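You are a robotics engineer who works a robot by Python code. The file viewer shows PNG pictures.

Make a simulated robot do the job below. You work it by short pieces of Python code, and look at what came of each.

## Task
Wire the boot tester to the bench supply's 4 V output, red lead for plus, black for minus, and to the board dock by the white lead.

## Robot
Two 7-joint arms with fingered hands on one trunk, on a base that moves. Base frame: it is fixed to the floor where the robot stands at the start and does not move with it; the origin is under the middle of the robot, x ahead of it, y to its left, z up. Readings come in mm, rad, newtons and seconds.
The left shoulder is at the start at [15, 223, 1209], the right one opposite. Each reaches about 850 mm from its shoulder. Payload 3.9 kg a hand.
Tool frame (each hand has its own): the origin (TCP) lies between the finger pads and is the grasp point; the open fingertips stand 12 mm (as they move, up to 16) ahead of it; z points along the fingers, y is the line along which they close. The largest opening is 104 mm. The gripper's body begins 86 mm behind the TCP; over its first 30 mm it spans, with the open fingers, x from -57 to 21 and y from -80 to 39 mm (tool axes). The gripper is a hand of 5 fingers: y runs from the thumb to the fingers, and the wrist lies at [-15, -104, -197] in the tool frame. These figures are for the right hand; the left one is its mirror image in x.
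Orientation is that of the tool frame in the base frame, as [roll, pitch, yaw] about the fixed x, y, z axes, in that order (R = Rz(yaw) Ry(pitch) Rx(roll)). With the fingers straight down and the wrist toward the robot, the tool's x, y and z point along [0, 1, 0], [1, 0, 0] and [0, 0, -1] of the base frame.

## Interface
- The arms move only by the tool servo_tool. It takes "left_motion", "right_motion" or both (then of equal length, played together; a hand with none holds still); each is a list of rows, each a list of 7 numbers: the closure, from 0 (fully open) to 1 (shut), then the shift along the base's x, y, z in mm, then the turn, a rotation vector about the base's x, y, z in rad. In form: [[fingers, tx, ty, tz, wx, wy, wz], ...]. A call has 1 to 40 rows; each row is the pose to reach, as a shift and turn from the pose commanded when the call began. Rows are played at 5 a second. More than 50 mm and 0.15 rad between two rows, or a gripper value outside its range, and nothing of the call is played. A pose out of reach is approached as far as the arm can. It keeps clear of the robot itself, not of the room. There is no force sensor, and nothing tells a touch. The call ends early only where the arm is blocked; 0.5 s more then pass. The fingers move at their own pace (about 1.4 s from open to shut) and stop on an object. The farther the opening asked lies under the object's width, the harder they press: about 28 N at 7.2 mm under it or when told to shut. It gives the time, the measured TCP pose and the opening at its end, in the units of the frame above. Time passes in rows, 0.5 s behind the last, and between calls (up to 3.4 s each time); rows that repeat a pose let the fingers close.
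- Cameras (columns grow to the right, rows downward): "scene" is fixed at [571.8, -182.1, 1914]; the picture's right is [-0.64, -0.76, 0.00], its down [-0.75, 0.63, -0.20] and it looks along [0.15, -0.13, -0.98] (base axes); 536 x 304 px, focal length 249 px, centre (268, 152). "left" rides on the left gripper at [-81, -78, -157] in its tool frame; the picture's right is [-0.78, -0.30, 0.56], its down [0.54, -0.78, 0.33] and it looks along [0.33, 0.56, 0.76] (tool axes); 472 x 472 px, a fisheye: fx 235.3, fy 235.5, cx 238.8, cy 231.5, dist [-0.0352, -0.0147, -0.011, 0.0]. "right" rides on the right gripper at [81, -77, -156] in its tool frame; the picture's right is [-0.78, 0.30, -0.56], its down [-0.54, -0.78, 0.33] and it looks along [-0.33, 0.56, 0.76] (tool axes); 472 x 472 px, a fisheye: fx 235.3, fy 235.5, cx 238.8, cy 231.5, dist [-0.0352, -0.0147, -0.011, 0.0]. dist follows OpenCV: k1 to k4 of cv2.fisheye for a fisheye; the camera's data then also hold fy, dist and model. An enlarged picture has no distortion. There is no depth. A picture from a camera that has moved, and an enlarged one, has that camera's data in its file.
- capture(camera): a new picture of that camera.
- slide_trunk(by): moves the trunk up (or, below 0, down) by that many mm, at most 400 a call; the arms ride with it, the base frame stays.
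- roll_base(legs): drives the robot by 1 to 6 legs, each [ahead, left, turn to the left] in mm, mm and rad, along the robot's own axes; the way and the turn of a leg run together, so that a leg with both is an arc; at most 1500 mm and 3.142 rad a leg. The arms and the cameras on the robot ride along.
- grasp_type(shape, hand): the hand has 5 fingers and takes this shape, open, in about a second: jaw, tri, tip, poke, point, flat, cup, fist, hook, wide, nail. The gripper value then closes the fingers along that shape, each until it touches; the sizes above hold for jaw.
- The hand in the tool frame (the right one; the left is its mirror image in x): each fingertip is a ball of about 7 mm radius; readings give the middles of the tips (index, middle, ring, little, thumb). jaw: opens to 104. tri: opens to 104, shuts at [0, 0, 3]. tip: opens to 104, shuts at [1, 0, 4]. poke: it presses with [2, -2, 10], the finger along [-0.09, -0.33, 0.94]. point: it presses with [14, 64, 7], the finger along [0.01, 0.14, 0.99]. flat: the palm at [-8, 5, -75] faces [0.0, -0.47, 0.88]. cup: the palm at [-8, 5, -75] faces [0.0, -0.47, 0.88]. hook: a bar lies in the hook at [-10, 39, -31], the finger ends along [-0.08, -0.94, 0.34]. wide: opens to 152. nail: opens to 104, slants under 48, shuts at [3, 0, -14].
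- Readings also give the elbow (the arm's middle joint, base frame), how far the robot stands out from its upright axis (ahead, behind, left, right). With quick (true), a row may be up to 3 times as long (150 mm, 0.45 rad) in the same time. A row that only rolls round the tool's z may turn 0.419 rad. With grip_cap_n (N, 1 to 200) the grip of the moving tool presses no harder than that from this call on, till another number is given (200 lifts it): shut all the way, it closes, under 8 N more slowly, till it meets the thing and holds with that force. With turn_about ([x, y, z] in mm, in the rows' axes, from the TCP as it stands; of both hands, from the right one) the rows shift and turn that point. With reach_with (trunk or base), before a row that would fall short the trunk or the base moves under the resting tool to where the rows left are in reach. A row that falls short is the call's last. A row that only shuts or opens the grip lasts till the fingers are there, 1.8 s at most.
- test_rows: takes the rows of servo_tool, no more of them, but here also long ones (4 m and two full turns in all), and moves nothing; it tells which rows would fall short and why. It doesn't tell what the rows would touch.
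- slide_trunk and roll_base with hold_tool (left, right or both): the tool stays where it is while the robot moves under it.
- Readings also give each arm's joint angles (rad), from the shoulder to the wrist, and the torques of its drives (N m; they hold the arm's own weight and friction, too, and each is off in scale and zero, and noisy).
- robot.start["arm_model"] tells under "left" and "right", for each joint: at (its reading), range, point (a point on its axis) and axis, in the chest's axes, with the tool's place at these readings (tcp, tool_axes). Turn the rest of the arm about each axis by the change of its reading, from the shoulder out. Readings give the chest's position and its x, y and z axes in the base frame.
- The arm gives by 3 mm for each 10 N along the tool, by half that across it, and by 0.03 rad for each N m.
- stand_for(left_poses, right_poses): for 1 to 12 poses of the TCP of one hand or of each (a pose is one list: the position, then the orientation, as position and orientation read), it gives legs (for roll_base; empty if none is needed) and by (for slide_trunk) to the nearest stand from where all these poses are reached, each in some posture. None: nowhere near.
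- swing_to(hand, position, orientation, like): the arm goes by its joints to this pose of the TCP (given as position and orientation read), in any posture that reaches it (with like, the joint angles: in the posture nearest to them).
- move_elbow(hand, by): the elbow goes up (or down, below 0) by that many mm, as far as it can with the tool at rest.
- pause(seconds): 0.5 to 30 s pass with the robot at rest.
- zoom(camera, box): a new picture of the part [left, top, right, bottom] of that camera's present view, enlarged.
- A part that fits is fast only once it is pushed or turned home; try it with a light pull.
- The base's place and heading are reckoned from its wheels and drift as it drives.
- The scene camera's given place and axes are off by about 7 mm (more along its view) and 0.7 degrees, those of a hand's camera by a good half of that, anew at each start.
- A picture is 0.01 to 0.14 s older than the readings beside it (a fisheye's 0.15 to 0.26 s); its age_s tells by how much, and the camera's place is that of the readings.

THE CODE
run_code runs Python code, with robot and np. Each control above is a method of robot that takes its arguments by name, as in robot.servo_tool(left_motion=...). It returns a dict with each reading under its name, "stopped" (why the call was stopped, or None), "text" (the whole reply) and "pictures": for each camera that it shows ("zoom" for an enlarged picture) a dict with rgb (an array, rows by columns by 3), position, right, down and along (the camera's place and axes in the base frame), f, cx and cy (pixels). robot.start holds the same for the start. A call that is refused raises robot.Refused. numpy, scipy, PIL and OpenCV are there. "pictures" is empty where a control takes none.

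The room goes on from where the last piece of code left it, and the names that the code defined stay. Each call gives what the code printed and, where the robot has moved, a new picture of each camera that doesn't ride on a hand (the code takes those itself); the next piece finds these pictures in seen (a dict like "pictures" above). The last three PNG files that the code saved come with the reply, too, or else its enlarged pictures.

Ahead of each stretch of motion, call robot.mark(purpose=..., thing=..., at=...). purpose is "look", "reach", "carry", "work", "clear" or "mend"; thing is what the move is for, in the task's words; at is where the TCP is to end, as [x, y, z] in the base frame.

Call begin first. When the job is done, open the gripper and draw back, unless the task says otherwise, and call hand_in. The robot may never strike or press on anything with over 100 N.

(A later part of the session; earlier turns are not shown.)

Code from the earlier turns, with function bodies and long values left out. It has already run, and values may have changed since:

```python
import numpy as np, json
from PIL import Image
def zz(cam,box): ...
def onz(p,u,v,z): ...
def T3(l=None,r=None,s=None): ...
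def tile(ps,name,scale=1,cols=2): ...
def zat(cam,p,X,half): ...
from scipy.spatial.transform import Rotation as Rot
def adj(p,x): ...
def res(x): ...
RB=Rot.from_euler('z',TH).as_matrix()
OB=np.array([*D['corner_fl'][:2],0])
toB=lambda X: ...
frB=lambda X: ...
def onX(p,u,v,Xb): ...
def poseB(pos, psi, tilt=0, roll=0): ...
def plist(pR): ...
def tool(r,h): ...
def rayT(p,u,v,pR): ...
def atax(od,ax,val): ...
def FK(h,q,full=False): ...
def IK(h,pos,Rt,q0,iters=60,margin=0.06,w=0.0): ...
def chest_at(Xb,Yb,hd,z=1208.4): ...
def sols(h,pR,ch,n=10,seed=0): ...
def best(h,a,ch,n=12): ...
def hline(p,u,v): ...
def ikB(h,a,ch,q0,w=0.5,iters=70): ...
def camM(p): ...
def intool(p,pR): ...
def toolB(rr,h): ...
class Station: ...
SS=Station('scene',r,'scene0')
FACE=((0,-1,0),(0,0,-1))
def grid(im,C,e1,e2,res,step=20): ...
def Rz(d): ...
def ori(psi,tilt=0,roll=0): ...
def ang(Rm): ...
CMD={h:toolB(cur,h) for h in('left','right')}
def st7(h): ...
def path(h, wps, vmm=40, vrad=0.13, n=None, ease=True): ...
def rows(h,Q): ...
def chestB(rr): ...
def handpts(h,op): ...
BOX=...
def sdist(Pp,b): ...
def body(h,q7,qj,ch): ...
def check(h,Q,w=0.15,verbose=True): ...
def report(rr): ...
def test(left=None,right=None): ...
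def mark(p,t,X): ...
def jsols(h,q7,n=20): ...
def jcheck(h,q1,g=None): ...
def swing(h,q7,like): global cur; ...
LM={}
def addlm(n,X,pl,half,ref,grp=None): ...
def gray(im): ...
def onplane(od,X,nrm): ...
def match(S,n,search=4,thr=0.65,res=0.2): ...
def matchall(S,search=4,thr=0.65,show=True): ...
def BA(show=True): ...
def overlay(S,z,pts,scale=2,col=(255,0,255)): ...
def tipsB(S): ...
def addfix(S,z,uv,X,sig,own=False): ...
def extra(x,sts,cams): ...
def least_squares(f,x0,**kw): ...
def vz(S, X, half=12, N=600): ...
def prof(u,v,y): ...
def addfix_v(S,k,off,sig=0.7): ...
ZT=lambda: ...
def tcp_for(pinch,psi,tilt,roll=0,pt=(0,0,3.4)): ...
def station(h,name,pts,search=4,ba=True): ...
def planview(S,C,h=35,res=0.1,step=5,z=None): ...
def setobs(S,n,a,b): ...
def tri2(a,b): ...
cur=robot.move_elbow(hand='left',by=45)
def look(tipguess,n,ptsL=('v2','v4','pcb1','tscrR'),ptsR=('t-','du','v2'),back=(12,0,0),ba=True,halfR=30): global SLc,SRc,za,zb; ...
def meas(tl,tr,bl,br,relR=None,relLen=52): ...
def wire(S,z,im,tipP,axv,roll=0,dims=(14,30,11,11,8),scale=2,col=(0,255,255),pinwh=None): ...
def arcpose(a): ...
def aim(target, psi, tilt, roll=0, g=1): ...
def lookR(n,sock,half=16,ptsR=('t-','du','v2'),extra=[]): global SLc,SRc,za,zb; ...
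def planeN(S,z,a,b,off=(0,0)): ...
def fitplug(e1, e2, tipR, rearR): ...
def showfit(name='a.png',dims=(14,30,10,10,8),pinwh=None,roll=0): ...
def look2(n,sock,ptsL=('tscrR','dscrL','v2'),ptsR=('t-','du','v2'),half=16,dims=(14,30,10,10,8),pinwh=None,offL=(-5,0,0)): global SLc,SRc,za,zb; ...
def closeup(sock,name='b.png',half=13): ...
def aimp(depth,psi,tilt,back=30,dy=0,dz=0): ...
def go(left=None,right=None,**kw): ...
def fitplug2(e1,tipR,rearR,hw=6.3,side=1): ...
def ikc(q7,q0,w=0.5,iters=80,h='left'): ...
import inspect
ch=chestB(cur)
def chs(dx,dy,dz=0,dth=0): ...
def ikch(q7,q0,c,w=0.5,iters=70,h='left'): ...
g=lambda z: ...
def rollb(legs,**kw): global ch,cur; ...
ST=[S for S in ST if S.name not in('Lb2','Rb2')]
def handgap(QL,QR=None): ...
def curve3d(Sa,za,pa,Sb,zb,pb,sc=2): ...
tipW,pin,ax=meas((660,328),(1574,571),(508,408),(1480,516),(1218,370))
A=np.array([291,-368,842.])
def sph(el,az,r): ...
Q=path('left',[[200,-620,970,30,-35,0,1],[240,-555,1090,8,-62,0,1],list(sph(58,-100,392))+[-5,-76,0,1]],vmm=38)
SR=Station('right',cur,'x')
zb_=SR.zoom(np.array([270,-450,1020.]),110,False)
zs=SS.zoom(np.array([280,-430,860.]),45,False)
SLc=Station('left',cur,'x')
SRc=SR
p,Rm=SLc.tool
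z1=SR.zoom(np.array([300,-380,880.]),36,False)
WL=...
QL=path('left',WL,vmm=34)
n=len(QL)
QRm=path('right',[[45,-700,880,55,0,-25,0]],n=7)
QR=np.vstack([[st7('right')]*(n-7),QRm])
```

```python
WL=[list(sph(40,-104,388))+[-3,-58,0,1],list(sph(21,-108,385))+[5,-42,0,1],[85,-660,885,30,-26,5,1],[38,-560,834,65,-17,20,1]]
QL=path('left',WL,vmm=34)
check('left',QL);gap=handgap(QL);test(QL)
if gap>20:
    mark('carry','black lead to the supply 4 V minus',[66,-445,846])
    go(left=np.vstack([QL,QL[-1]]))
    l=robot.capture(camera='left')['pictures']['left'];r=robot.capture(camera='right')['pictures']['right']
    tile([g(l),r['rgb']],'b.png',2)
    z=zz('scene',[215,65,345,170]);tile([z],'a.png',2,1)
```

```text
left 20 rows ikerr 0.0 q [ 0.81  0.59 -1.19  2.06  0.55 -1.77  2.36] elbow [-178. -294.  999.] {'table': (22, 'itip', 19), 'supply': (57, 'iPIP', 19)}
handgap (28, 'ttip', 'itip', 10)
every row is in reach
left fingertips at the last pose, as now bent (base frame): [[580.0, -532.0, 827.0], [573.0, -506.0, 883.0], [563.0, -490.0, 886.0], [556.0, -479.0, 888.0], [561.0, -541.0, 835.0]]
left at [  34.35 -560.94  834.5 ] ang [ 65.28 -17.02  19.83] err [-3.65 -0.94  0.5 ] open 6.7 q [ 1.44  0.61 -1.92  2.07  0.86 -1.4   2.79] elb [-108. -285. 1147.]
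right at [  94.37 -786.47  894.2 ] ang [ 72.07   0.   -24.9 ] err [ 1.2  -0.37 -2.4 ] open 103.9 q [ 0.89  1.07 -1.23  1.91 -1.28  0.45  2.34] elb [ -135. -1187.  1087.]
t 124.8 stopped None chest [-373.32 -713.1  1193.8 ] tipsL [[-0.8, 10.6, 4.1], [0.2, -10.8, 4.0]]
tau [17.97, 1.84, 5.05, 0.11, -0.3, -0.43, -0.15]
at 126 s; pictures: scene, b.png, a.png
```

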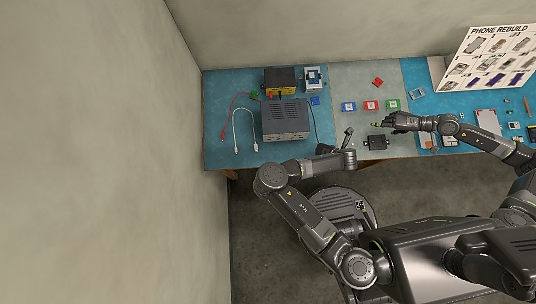

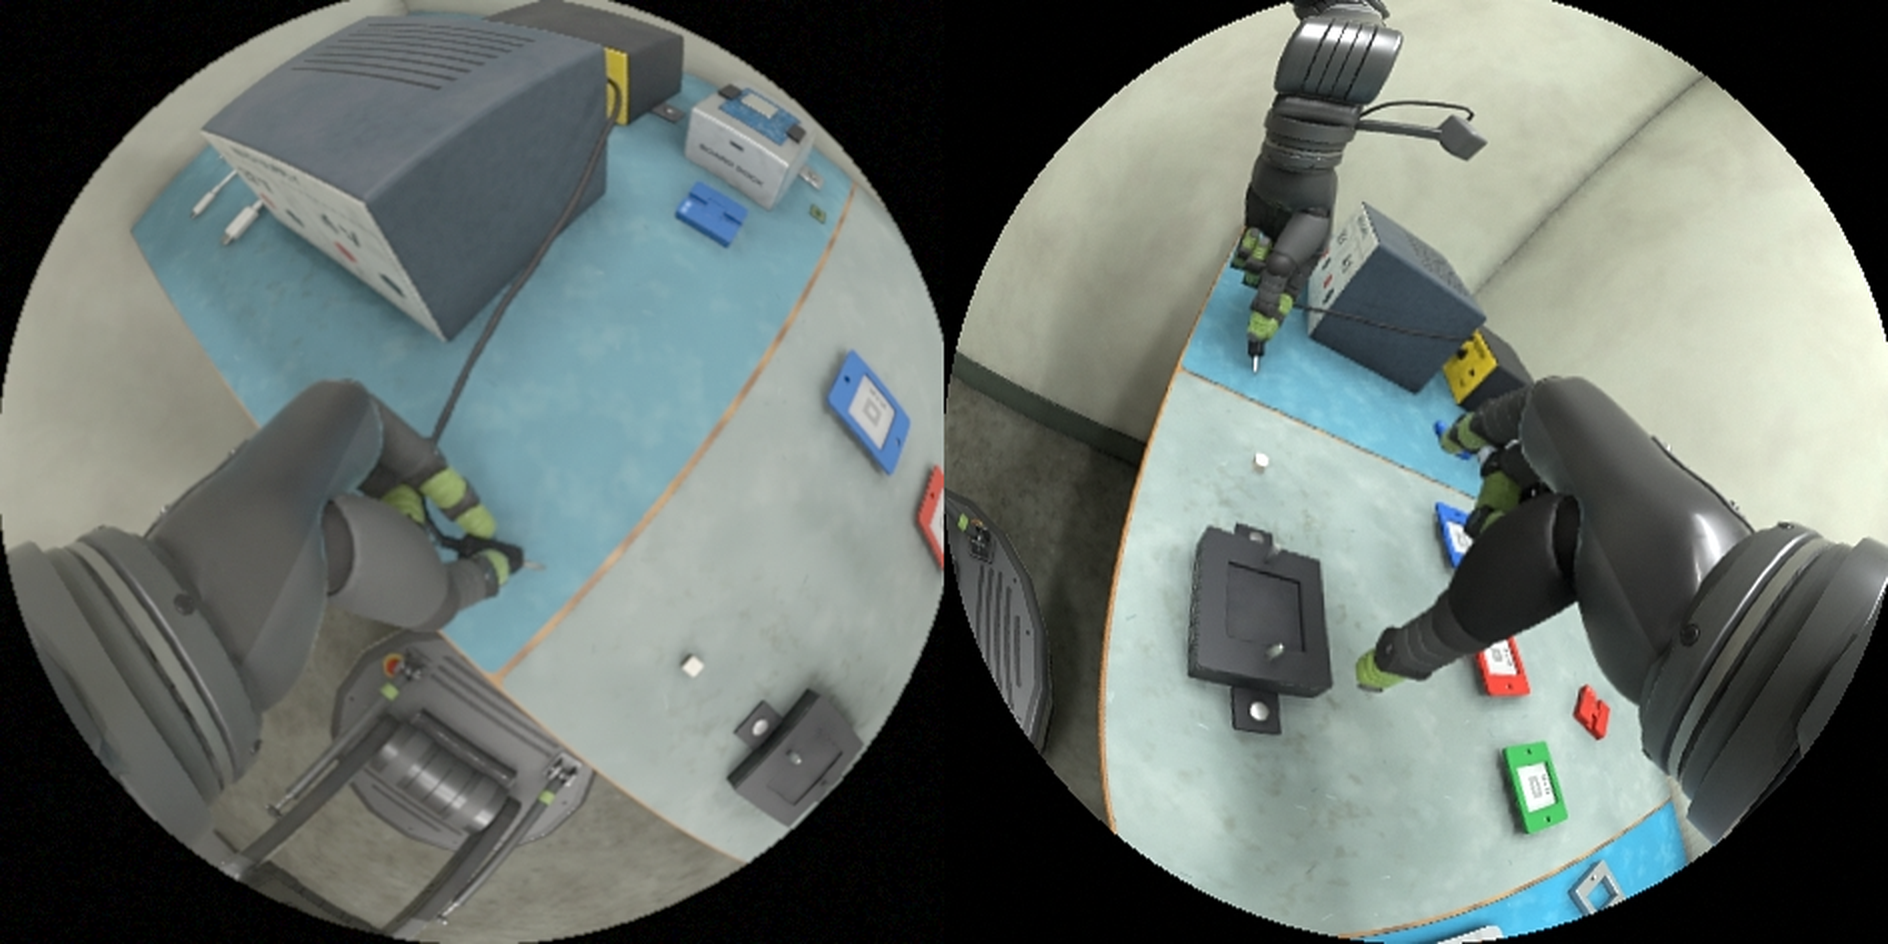

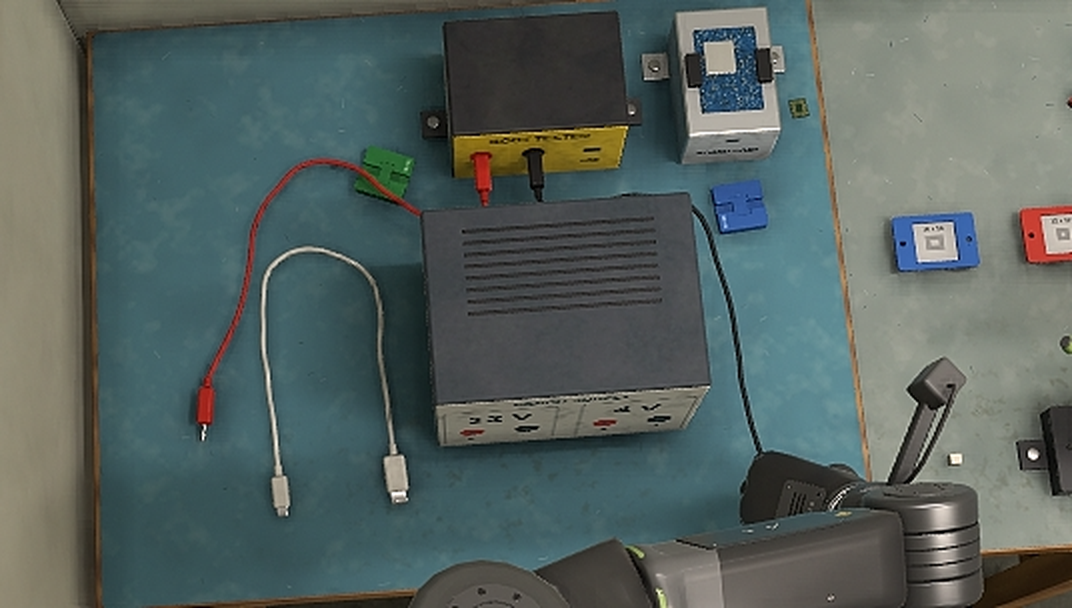

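```python
SLc=Station('left',cur,'x');SRc=Station('right',cur,'x')
p,Rm=SLc.tool
za=SLc.zoom(p,45,False);zb=SRc.zoom(p+[10,0,0],39,False)
tile([overlay(SLc,za,[]),overlay(SRc,zb,[])],'a.png',1)
```

```text
at 126 s; pictures: a.png
```

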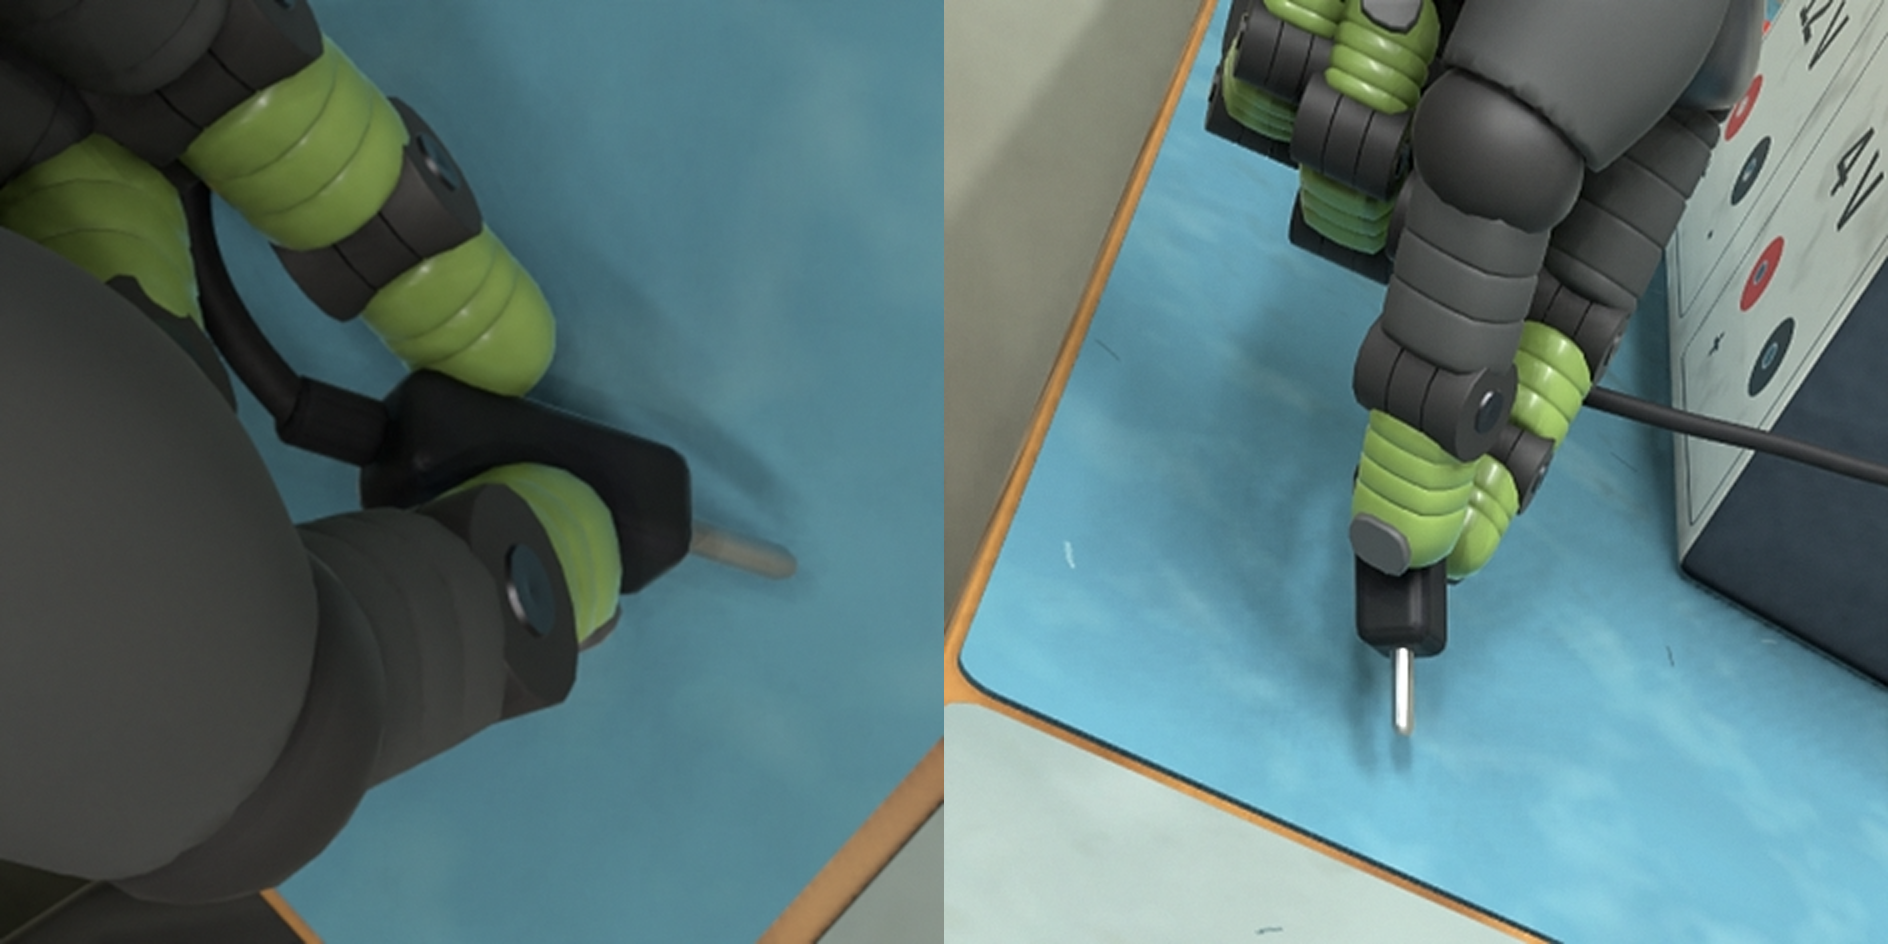

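```python
tipW,pin,ax=meas((793,570),(1404,733),(690,537),(1403,650))
rel=tri2((SLc,za,np.array([288,410])/2),(SRc,zb,(np.array([1400,440])-[944,0])/2));print(rel)
print(tipW-52*(SLc.tool[1]@ax))
z1=SLc.zoom(np.array([104,-424,842.]),39);z2=SRc.zoom(np.array([104,-424,842.]),25)
tile([overlay(SLc,z1,[LM['4+']['X'],LM['4-']['X']]),overlay(SRc,z2,[LM['4+']['X'],LM['4-']['X']])],'b.png',1)
```

```text
tip (array([  44.21, -587.75,  810.67]), [0.5, 0.5]) len 12.7 yaw -65.2 pitch -40.7
  in tool [-10.71 -10.96  33.9 ] [-0.32 -0.24  0.92] gamma -57.7
(array([  28.11, -547.8 ,  836.3 ]), [2.2, 2.2])
[  27.65 -551.98  844.59]
at 126 s; pictures: b.png
```

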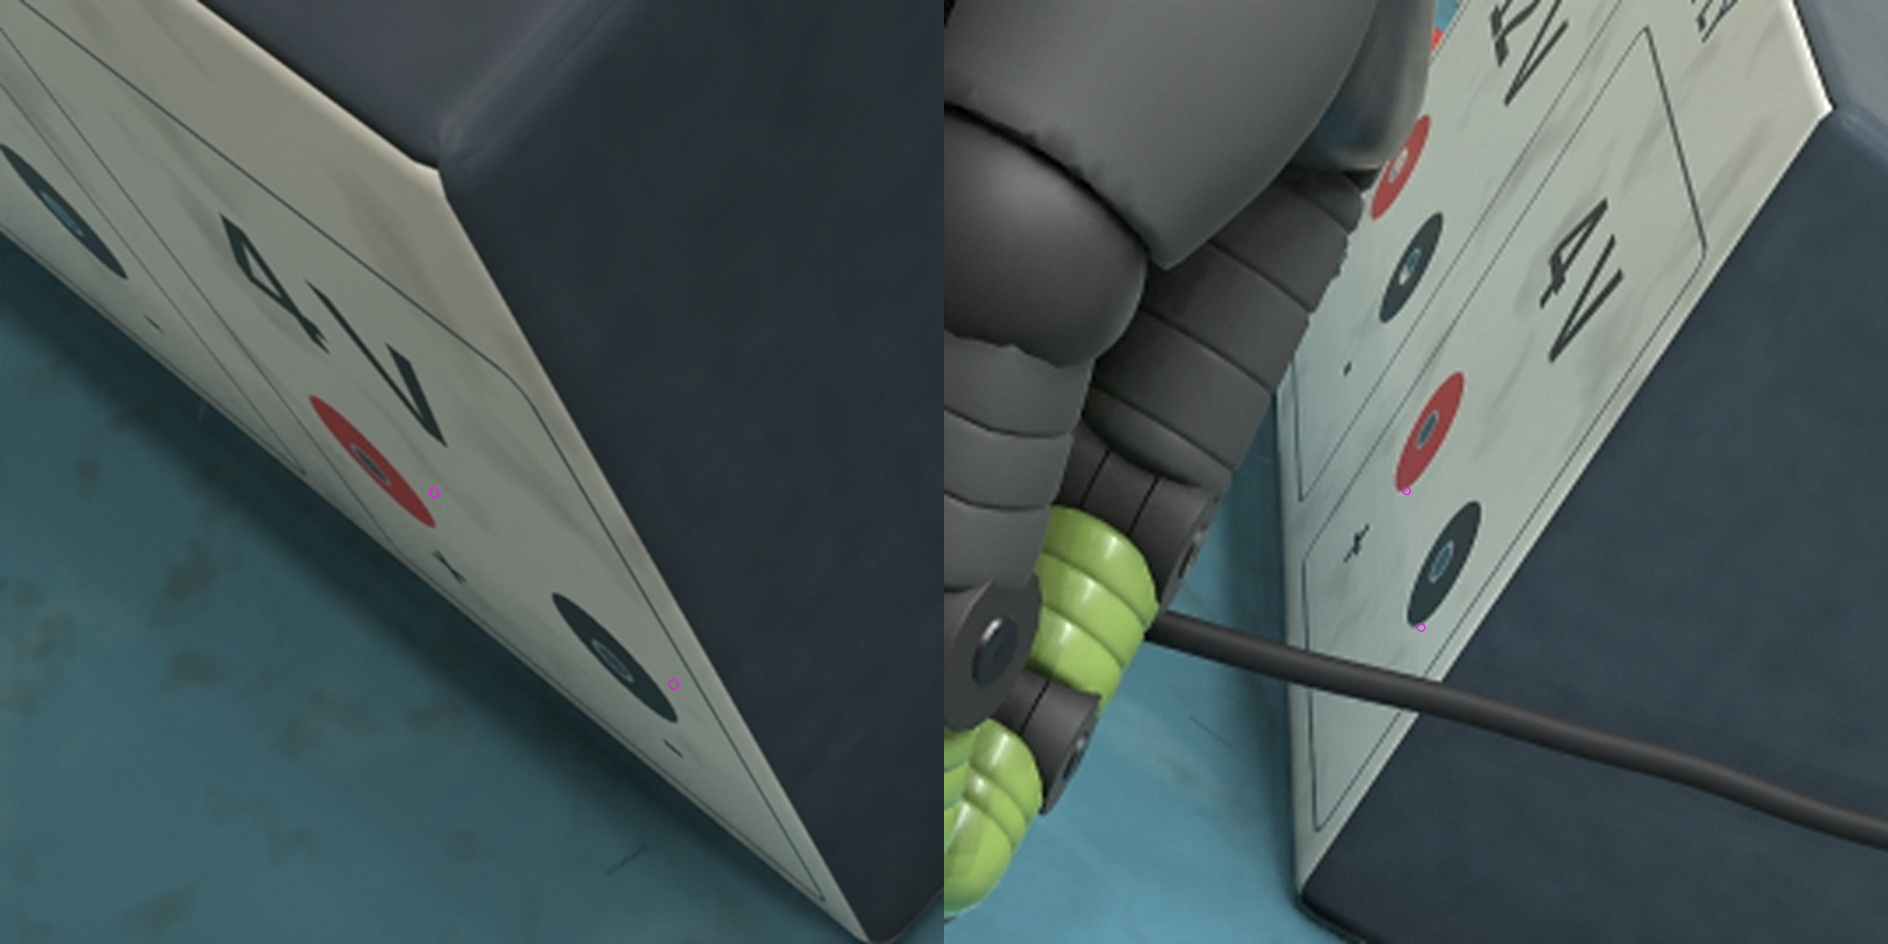

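```python
FACEN=['12+','12-','4+','4-','4V','12V']
def reloc(sts,skip=(),search=6):
    global OB,RB,ch
    for S in sts:
        S.cover([LM[n]['X'] for n in LM if n not in skip and LM[n]['grp']!='tab' or n in('chip',)])
        matchall(S,search,0.75,False)
        for n in list(S.obs):
            if n in skip or n[0]=='c' and n!='chip':S.obs.pop(n)
    C0=np.array([200,-450,850.])
    def f(x,det=False):
        Rr=Rot.from_euler('z',x[2]).as_matrix();r=[];dd=[]
        for k,S in enumerate(sts):
            n=x[3+6*k:9+6*k];t,M=S.pose(None,n);t=Rr@(t-C0)+C0+[x[0],x[1],0];M=Rr@M;o={}
            for nm,(z,u,w) in S.obs.items():
                d=np.array([(u[0]-z['cx'])/z['f'],(u[1]-z['cy'])/z['f'],1]);d/=np.linalg.norm(d);c=(LM[nm]['X']-t)@M;e=np.cross(c,d);o[nm]=round(float(np.linalg.norm(e)),1)
                e=e/(0.1+0.0004*np.linalg.norm(c));r.append(e/(1+(np.linalg.norm(e)/2)**2)**0.35)
            r.append(n/np.array([.6,.6,.6,.0015,.0015,.0015]));dd.append(o)
        r.append(x[:3]/[5,5,0.01])
        return dd if det else np.concatenate(r)
    x=least_squares(f,np.zeros(3+6*len(sts)),x_scale='jac').x
    print('drift',x[:2],np.degrees(x[2]),f(x,True),[x[3+6*k:9+6*k]*[1,1,1,1e3,1e3,1e3] for k in range(len(sts))])
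    return x,C0
def applyreloc(x,C0,sts):
    global OB,RB,ch
    Rr=Rot.from_euler('z',x[2]).as_matrix();T=lambda X:Rr@(X-C0)+C0+[x[0],x[1],0]
    RBn=RB@Rr.T;OB=OB-RBn@T(np.zeros(3));RB=RBn
    for h in CMD:CMD[h]=(T(CMD[h][0]),Rr@CMD[h][1])
    for k,S in enumerate(sts):
        S.t0=T(S.t0);S.M0=Rr@S.M0;S.tool=(T(S.tool[0]),Rr@S.tool[1]);S.n=x[3+6*k:9+6*k].copy()
    ch=chestB(cur)
print({n:LM[n]['grp'] for n in LM})
xr,C0=reloc([SLc,SRc],FACEN)
```

```text
{'v1': 'stop', 'v2': 'stop', 'v3': 'stop', 'v4': 'stop', 'tscrL': None, 'dscrL': None, 'chip': None, 'scA': 'tab', 'scC': 'tab', 'scD': 'tab', 'scE': 'tab', 'green': None, 'blue': None, 'pcb1': 'pcb', 'pcb2': 'pcb', 't+': 'tf', 't-': 'tf', 'tu': 'tf', 'tB': 'tf', 'tR': 'tf', 'du': 'df', 'dB': 'df', 'dK': 'df', '12+': 'sf', '12-': 'sf', '4+': 'sf', '4-': 'sf', '4V': 'sf', '12V': 'sf', 'tscrR': None, 'dscrR': None, 'cFL': None, 'cFR': None, 'cBL': None, 'cBR': None}
Traceback (most recent call last):
  File "code26", line 20, in least_squares
    return _ls(lambda x:np.r_[f(x),extra(x,sts,['left','right','scene'])],x0,**kw)
  File "code26", line 20, in <lambda>
    return _ls(lambda x:np.r_[f(x),extra(x,sts,['left','right','scene'])],x0,**kw)
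                                   ~~~~~^^^^^^^^^^^^^^^^^^^^^^^^^^^^^^^^
  File "code26", line 15, in extra
    k=sts.index(S);t,M=S.pose(m,x[18+6*k:24+6*k]);c=(X-t)@M
                       ~~~~~~^^^^^^^^^^^^^^^^^^^^
  File "code16", line 22, in pose
    m=MNT[S.cam] if m is None else m; n=S.n if n is None else n; k=m+n
                                                                   ~^~
ValueError: operands could not be broadcast together with shapes (6,) (0,)
at 126 s; pictures: 541_zoom.png, 542_zoom.png, 543_zoom.png
```

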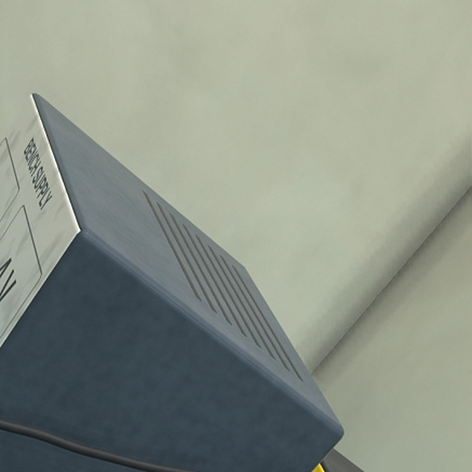

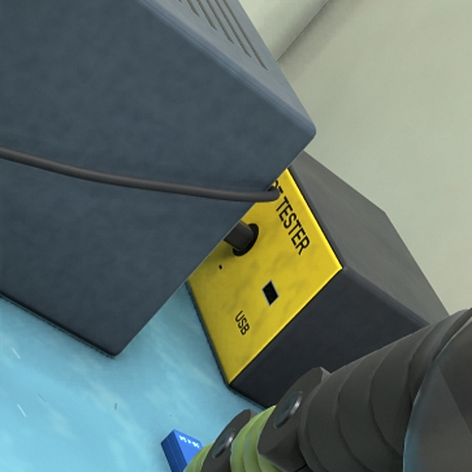

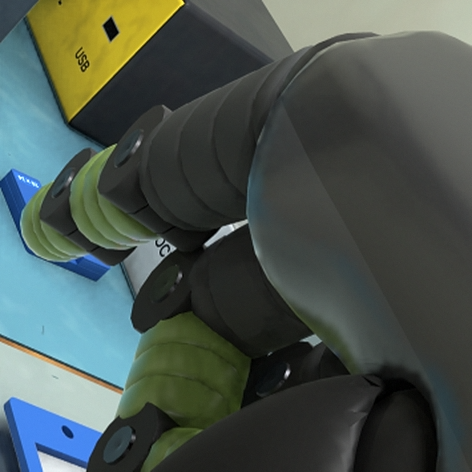

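```python
src=inspect.getsource(reloc).replace('x=least_squares(','x=_ls(');exec(src)
xr,C0=reloc([SLc,SRc],FACEN)
tile([overlay(SLc,z1,[]),overlay(SRc,z2,[])],'b.png',0.3)
```

```text
drift [0.61 0.22] 0.0674041418594613 [{'v2': 0.2, 'v4': 0.1, 'chip': 0.1, 'blue': 0.2, 'du': 0.2, 'dB': 0.2, 'dK': 0.1, 'tscrR': 0.3}, {'v1': 0.1, 'v2': 0.3, 'v3': 0.1, 'v4': 0.3, 'tu': 0.1, 'tR': 0.2}] [array([ 0.7 , -0.21,  0.37,  0.31, -0.43,  0.19]), array([-0.61, -0.32, -0.1 ,  0.45, -1.21, -1.08])]
at 126 s; pictures: b.png
```

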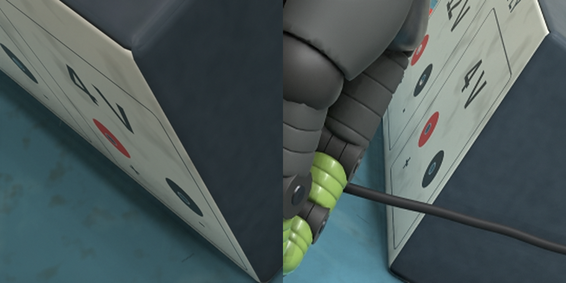

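```python
applyreloc(xr,C0,[SLc,SRc]);SLc.name='Lb3';SRc.name='Rb3';ST+= [SLc,SRc]
for n,a,b in(('4+',(372.5,462),(1430,431)),('4-',(614.5,658),(1443.5,564)),('12-',(63,212),(1411.5,268))):
    X,e=tri2((SLc,z1,np.array(a)/2),(SRc,z2,(np.array(b)-[944,0])/2));print(n,X,e)
print(FACE)
C=np.array([103.5,-424,845.])
tile([grid(g({'rgb':SLc.rect(C,*FACE,50,45,0.11,z1)}),C,*FACE,0.11,5),grid(SRc.rect(C,*FACE,50,45,0.11,z2),C,*FACE,0.11,5)],'b.png',1)
```

```text
4+ [ 101.7  -401.36  842.29] [0.0, 0.0]
4- [ 101.22 -443.12  842.02] [0.0, 0.0]
12- [ 102.5  -340.93  842.04] [0.1, 0.1]
((0, -1, 0), (0, 0, -1))
at 126 s; pictures: b.png
```

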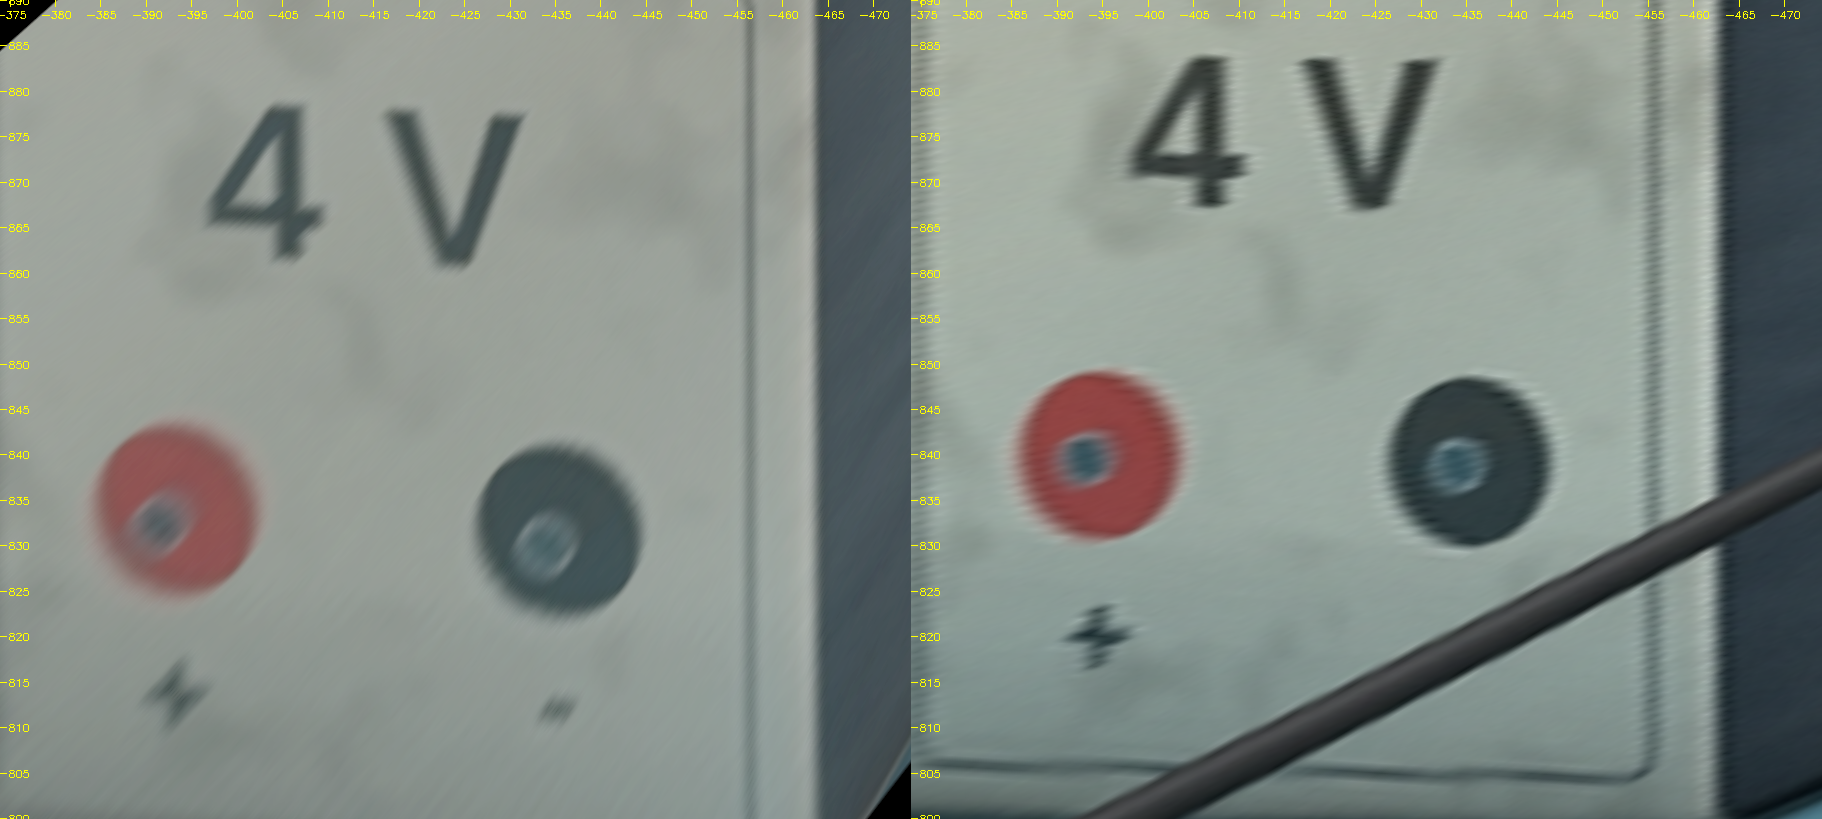

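```python
for S in ST:
    for n in FACEN:S.obs.pop(n,None)
SRc.tiles.append(z2) if not any(z2 is t for t in SRc.tiles) else None
SRc.zoom(np.array([103,-320,855.]),25)
for n,X,hf in(('4+',[101.7,-401.4,842.1],11),('4-',[101.2,-443.1,842.1],11),('12-',[102.5,-340.9,842.1],11),('12+',[103,-299,842.1],10),('4V',[101.8,-422,877],16),('12V',[103.1,-320,877],16)):
    addlm(n,X,FACE,hf,SRc,'sf')
print([match(SLc,n,4,0.6) for n in FACEN])
BA(2)
BOX['supply']=((101,-470,800),(250.5,-274,925))
SK={'4+':np.array([101.7,-401.4,842.1]),'4-':np.array([101.2,-443.1,842.1])}
p,Rm=toolB(cur,'left');print(p,ang(Rm),CMD['left'][0])
```

```text
[None, ('12-', 0.9, 1.0, 0.67), ('4+', -0.2, 0.4, 0.96), ('4-', 0.0, 0.2, 0.97), ('4V', 0.7, 0.9, 0.97), ('12V', 'x', 0.32)]
cost 244.0
left [ 0.15  1.37 -8.25  5.18 -0.9  -0.74]
right [ -0.96   1.03 -12.1   -4.84  -3.76   2.05]
scene [-5.66  0.14 -1.61  4.45  2.65 19.86]
Lb3 [ 0.52 -0.12  0.23  0.14 -0.31 -0.26] {} 12
Rb3 [-0.59 -0.42 -0.07  0.33 -1.01 -1.07] {'v2': 0.3, 'v4': 0.3, '12-': 0.4} 12
{'t+': [329.0, -325.9, 841.8], 't-': [328.4, -367.9, 841.8], 'tu': [327.4, -414.5, 841.8], 'du': [325.4, -527.7, 842.1], '4+': [101.4, -401.8, 842.3], '4-': [101.0, -443.5, 842.3], 'v1': [232.3, -302.8, 924.9], 'v2': [230.9, -442.7, 925.1], 'scA': [406.3, -217.1, 800.7], 'chip': [368.6, -596.3, 800.5], 'tscrL': [379.7, -289.9, 806.4]}
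[  35.1  -560.91  834.5 ] [ 65.35 -17.02  19.83] [  38.74 -559.97  834.  ]
at 126 s; pictures: 544_zoom.png
```

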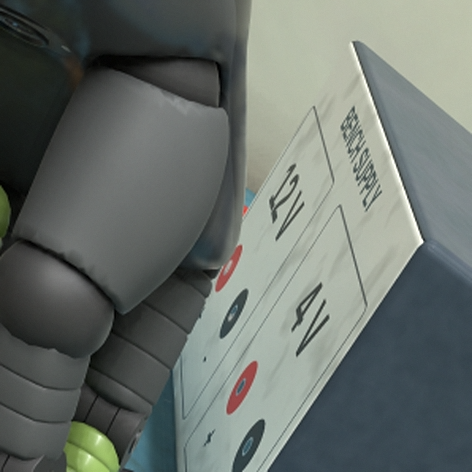

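```python
QL=np.array([[48,-557,836,64,-22,14,1],[62,-553,834,62,-29,6,1],[74,-549,827,60,-35,1,1],[78,-547,820,60,-33,0,1],[79,-546,816,60,-26,0,1],[79,-546,814.8,60,-18,0,1],[79,-546,814.6,60,-11,0,1],[79,-546,814.6,60,-9,0,1]])
check('left',QL);test(QL)
for q in QL:print((q[:3]+ori(*q[3:6])@pin).round(1),end=' ')
mark('mend','black plug, turned in the pinch',QL[-1])
go(left=QL)
SLc=Station('left',cur,'x');SRc=Station('right',cur,'x')
p,Rm=SLc.tool
za=SLc.zoom(p+[10,-10,0],45,False);zb=SRc.zoom(p+[10,-5,0],39,False)
tile([overlay(SLc,za,[]),overlay(SRc,zb,[])],'a.png',1)
```

```text
left 8 rows ikerr 0.0 q [ 0.7   0.37 -1.11  1.84  0.1  -1.94  1.95] elbow [-173. -362.  955.] {'table': (5, 'itip', 7), 'supply': (28, 'mPIP', 7)}
every row is in reach
left fingertips at the last pose, as now bent (base frame): [[623.0, -544.0, 810.0], [603.0, -533.0, 868.0], [593.0, -517.0, 872.0], [586.0, -506.0, 876.0], [602.0, -552.0, 811.0]]
[  60.8 -582.4  812. ] [  78.5 -577.   810.8] [  92.8 -572.9  805.6] [  96.3 -570.2  797.4] [  94.7 -567.7  790.2] [  91.4 -565.8  785.9] [  88.2 -564.   783.4] [  87.3 -563.4  782.8] Traceback (most recent call last):
  File "code113", line 5, in <module>
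    go(left=QL)
    ~~^^^^^^^^^
  File "code60", line 5, in go
    rr=_go(left,right,**kw);LOG.append(rr);print('tau',rr['left_joint torques']);return rr
  File "code17", line 69, in go
    cur=robot.servo_tool(**a,**kw)
Refused: row 2 steps farther than a row can; nothing moved
at 126 s; pictures: scene
```

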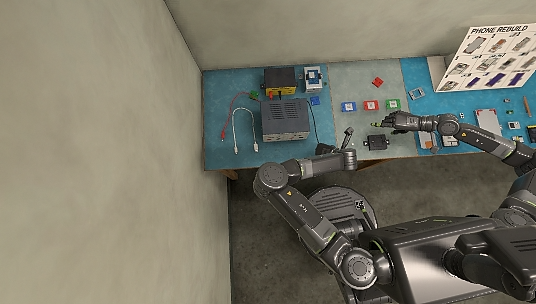

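```python
QL=np.array([[46,-558,835.5,64.5,-21,15,1],[55,-555,835,63,-25.5,10,1],[65,-552,832,62,-30,5,1],[74,-549,827,60.5,-35,1,1],[78,-547,820,60,-33,0,1],[79,-546,816,60,-26,0,1],[79,-546,814.8,60,-18.5,0,1],[79,-546,814.6,60,-11,0,1],[79,-546,814.6,60,-9,0,1]])
go(left=QL)
SLc=Station('left',cur,'x');SRc=Station('right',cur,'x')
p,Rm=SLc.tool
za=SLc.zoom(p+[10,-10,0],45,False);zb=SRc.zoom(p+[10,-5,0],39,False)
tile([overlay(SLc,za,[]),overlay(SRc,zb,[])],'a.png',1)
```

```text
left at [  75.98 -548.26  815.2 ] ang [60.21 -9.    0.09] err [-3.02 -2.26  0.6 ] open 1.5 q [ 1.24  0.44 -1.76  1.85  0.63 -1.75  2.48] elb [ -92. -332. 1084.]
right at [  95.5  -786.54  894.2 ] ang [ 72.14  -0.   -24.9 ] err [ 1.32 -0.53 -2.4 ] open 103.9 q [ 0.89  1.06 -1.23  1.91 -1.28  0.45  2.34] elb [ -134. -1187.  1087.]
t 127.8 stopped None chest [-372.42 -713.69 1194.1 ] tipsL [[-1.6, 8.6, 4.2], [0.8, -8.8, 3.4]]
tau [18.4, 1.53, 5.51, -0.2, -0.57, -0.62, -0.06]
at 128 s; pictures: scene, a.png
```

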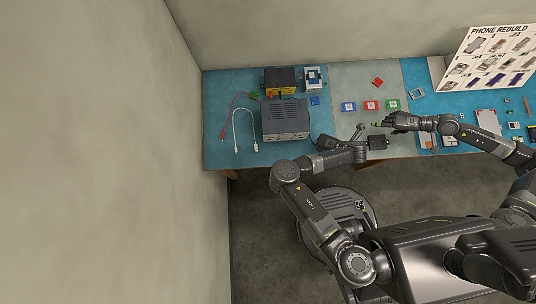

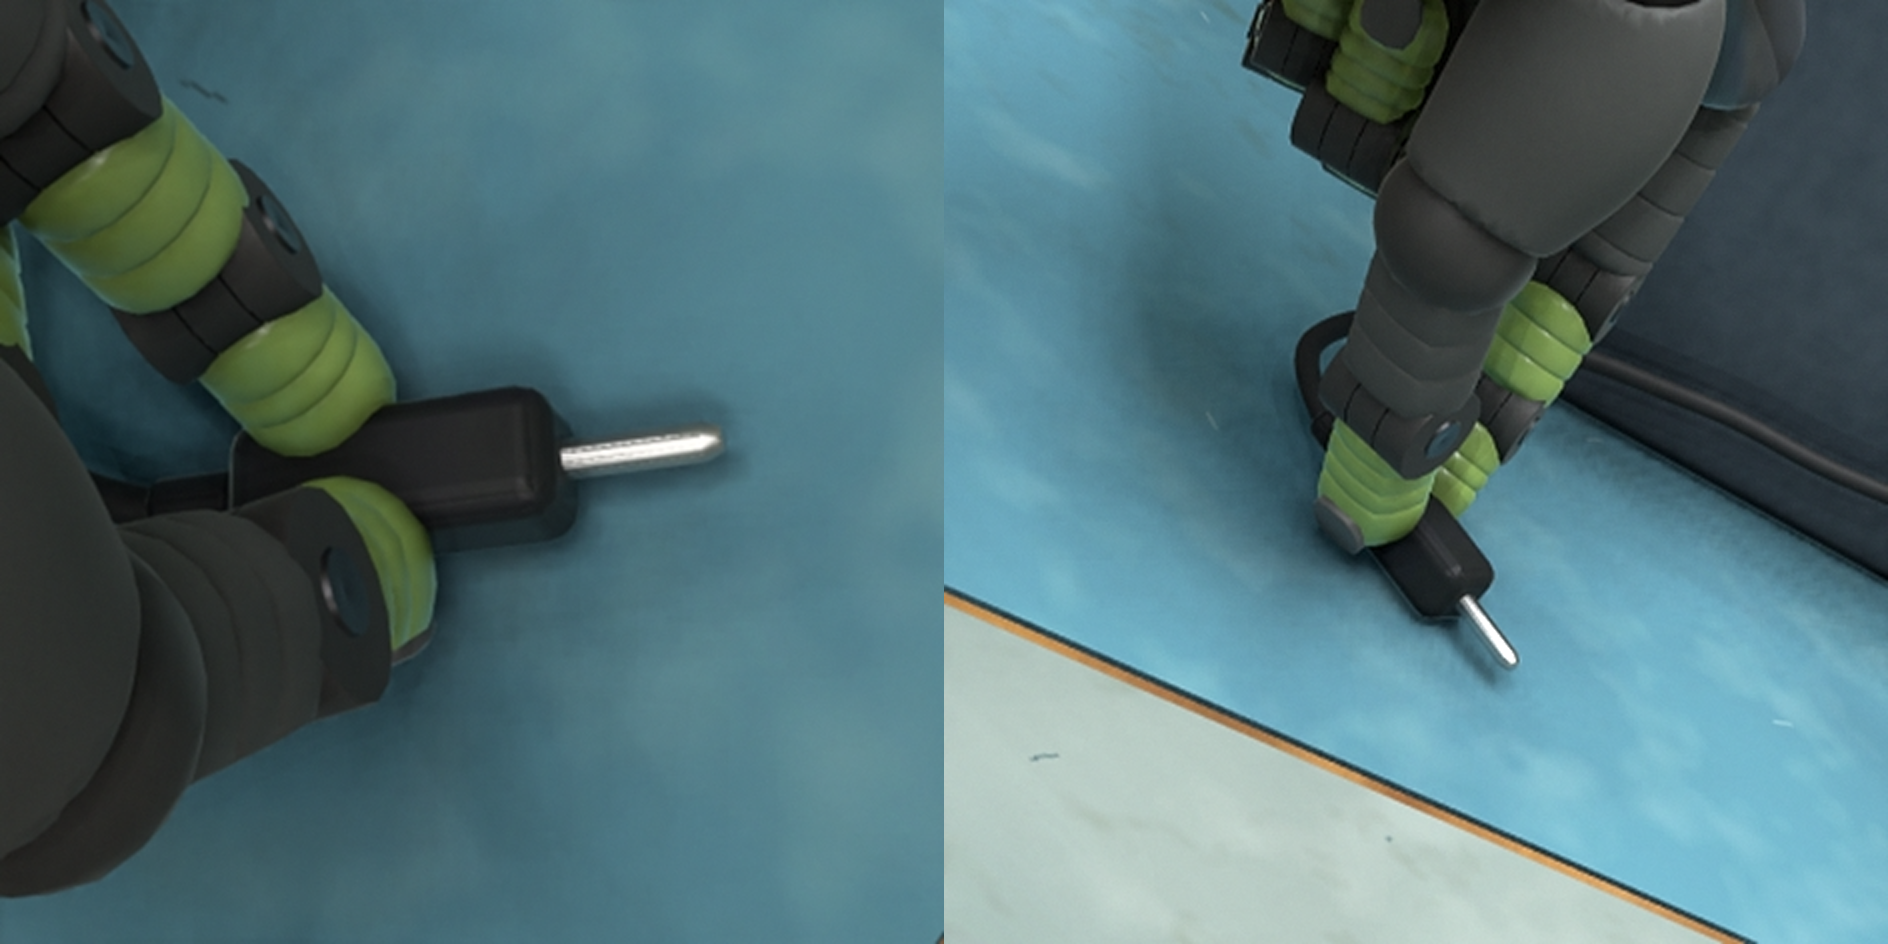

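```python
tipW,pin,ax=meas((722,441),(1514,663),(563,459),(1466,600))
for u in((722,441),(563,459),(232,490),(150,497)):print(atax(SLc.ray(za,*(np.array(u)/2)),2,805.4).round(1))
C=np.array([80,-552,805.4]);Image.fromarray(g({'rgb':planview(SLc,C,40,0.09,5,za)})).save('b.png')
print(SLc.tool[0],SLc.n)
```

```text
tip (array([  99.43, -573.78,  806.65]), [0.2, 0.2]) len 13.6 yaw -49.7 pitch -2.7
  in tool [-31.29 -10.47  13.62] [-0.92 -0.34  0.19] gamma -11.7
[  99.3 -573.2  805.4]
[  90.3 -562.3  805.4]
[  70.3 -537.3  805.4]
[  65.  -530.6  805.4]
[  75.98 -548.26  815.2 ] [0. 0. 0. 0. 0. 0.]
at 128 s; pictures: b.png
```

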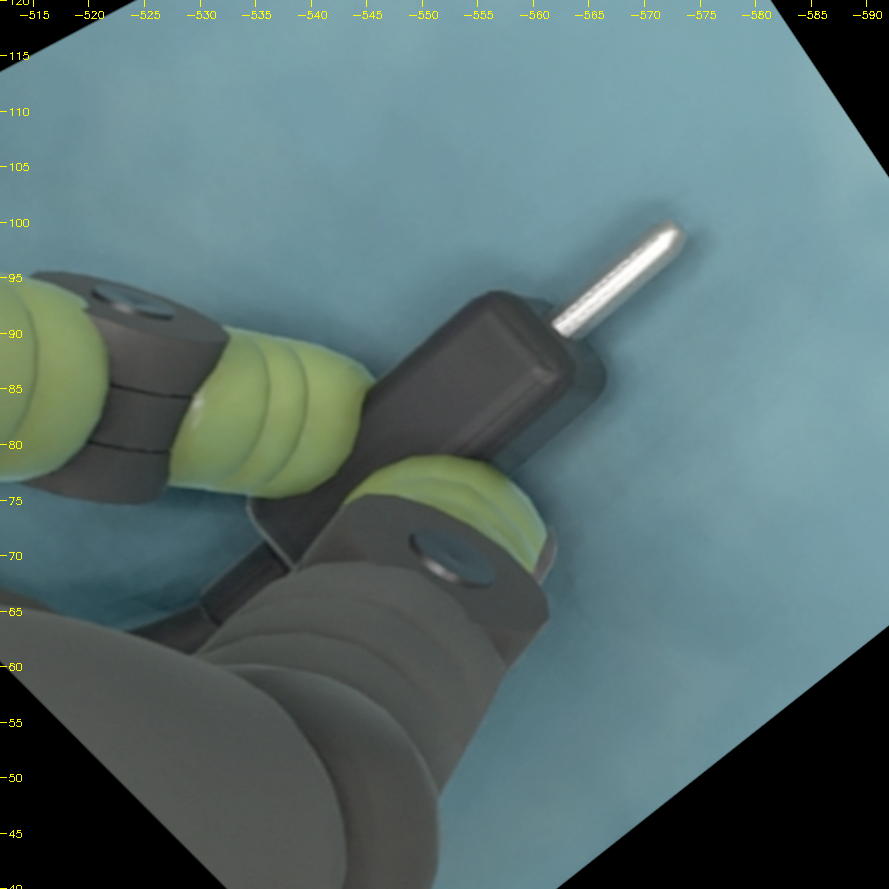

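```python
d=np.array([np.cos(np.radians(-50)),np.sin(np.radians(-50)),0]);P=np.array([99.4,-573.6,809.3])-35.5*d
T=tcp_for(P,40,-26,0,(0,-1,4));print(T)
Tc=T-np.array([-3,-2.2,0.6])
QL=np.array([[79,-546,815.3,60,-9,0,0.80],list(Tc+[0,0,3.5])+[55,-14,0,0.75],list(Tc+[0,0,4])+[48,-19,0,0.75],list(Tc+[0,0,3.5])+[42,-24,0,0.75],list(Tc+[0,0,3])+[40,-26,0,0.75]])
go(left=QL)
SLc=Station('left',cur,'x');SRc=Station('right',cur,'x')
p,Rm=SLc.tool
za=SLc.zoom(p+[10,-10,0],45,False);zb=SRc.zoom(p+[10,-5,0],39,False)
tile([g({'rgb':planview(SLc,C,42,0.09,5,za)}),overlay(SRc,zb,[])],'a.png',1)
```

```text
[  76.22 -544.42  812.9 ]
left at [  75.37 -544.24  815.2 ] ang [ 40.38 -25.84   0.03] err [-3.85 -2.02 -0.1 ] open 23.6 q [ 1.22  0.7  -1.88  2.05  0.24 -1.32  2.46] elb [-145. -261. 1091.]
right at [  95.24 -786.36  894.3 ] ang [ 72.14  -0.   -24.9 ] err [ 1.06 -0.35 -2.3 ] open 103.9 q [ 0.89  1.07 -1.23  1.91 -1.28  0.45  2.34] elb [ -134. -1186.  1085.]
t 130.5 stopped None chest [-372.54 -713.53 1193.6 ] tipsL [[0.7, 19.7, 4.8], [0.4, -20.3, 3.2]]
tau [16.22, 3.18, 5.78, 0.41, -0.8, -0.48, -0.04]
at 130 s; pictures: scene, a.png
```

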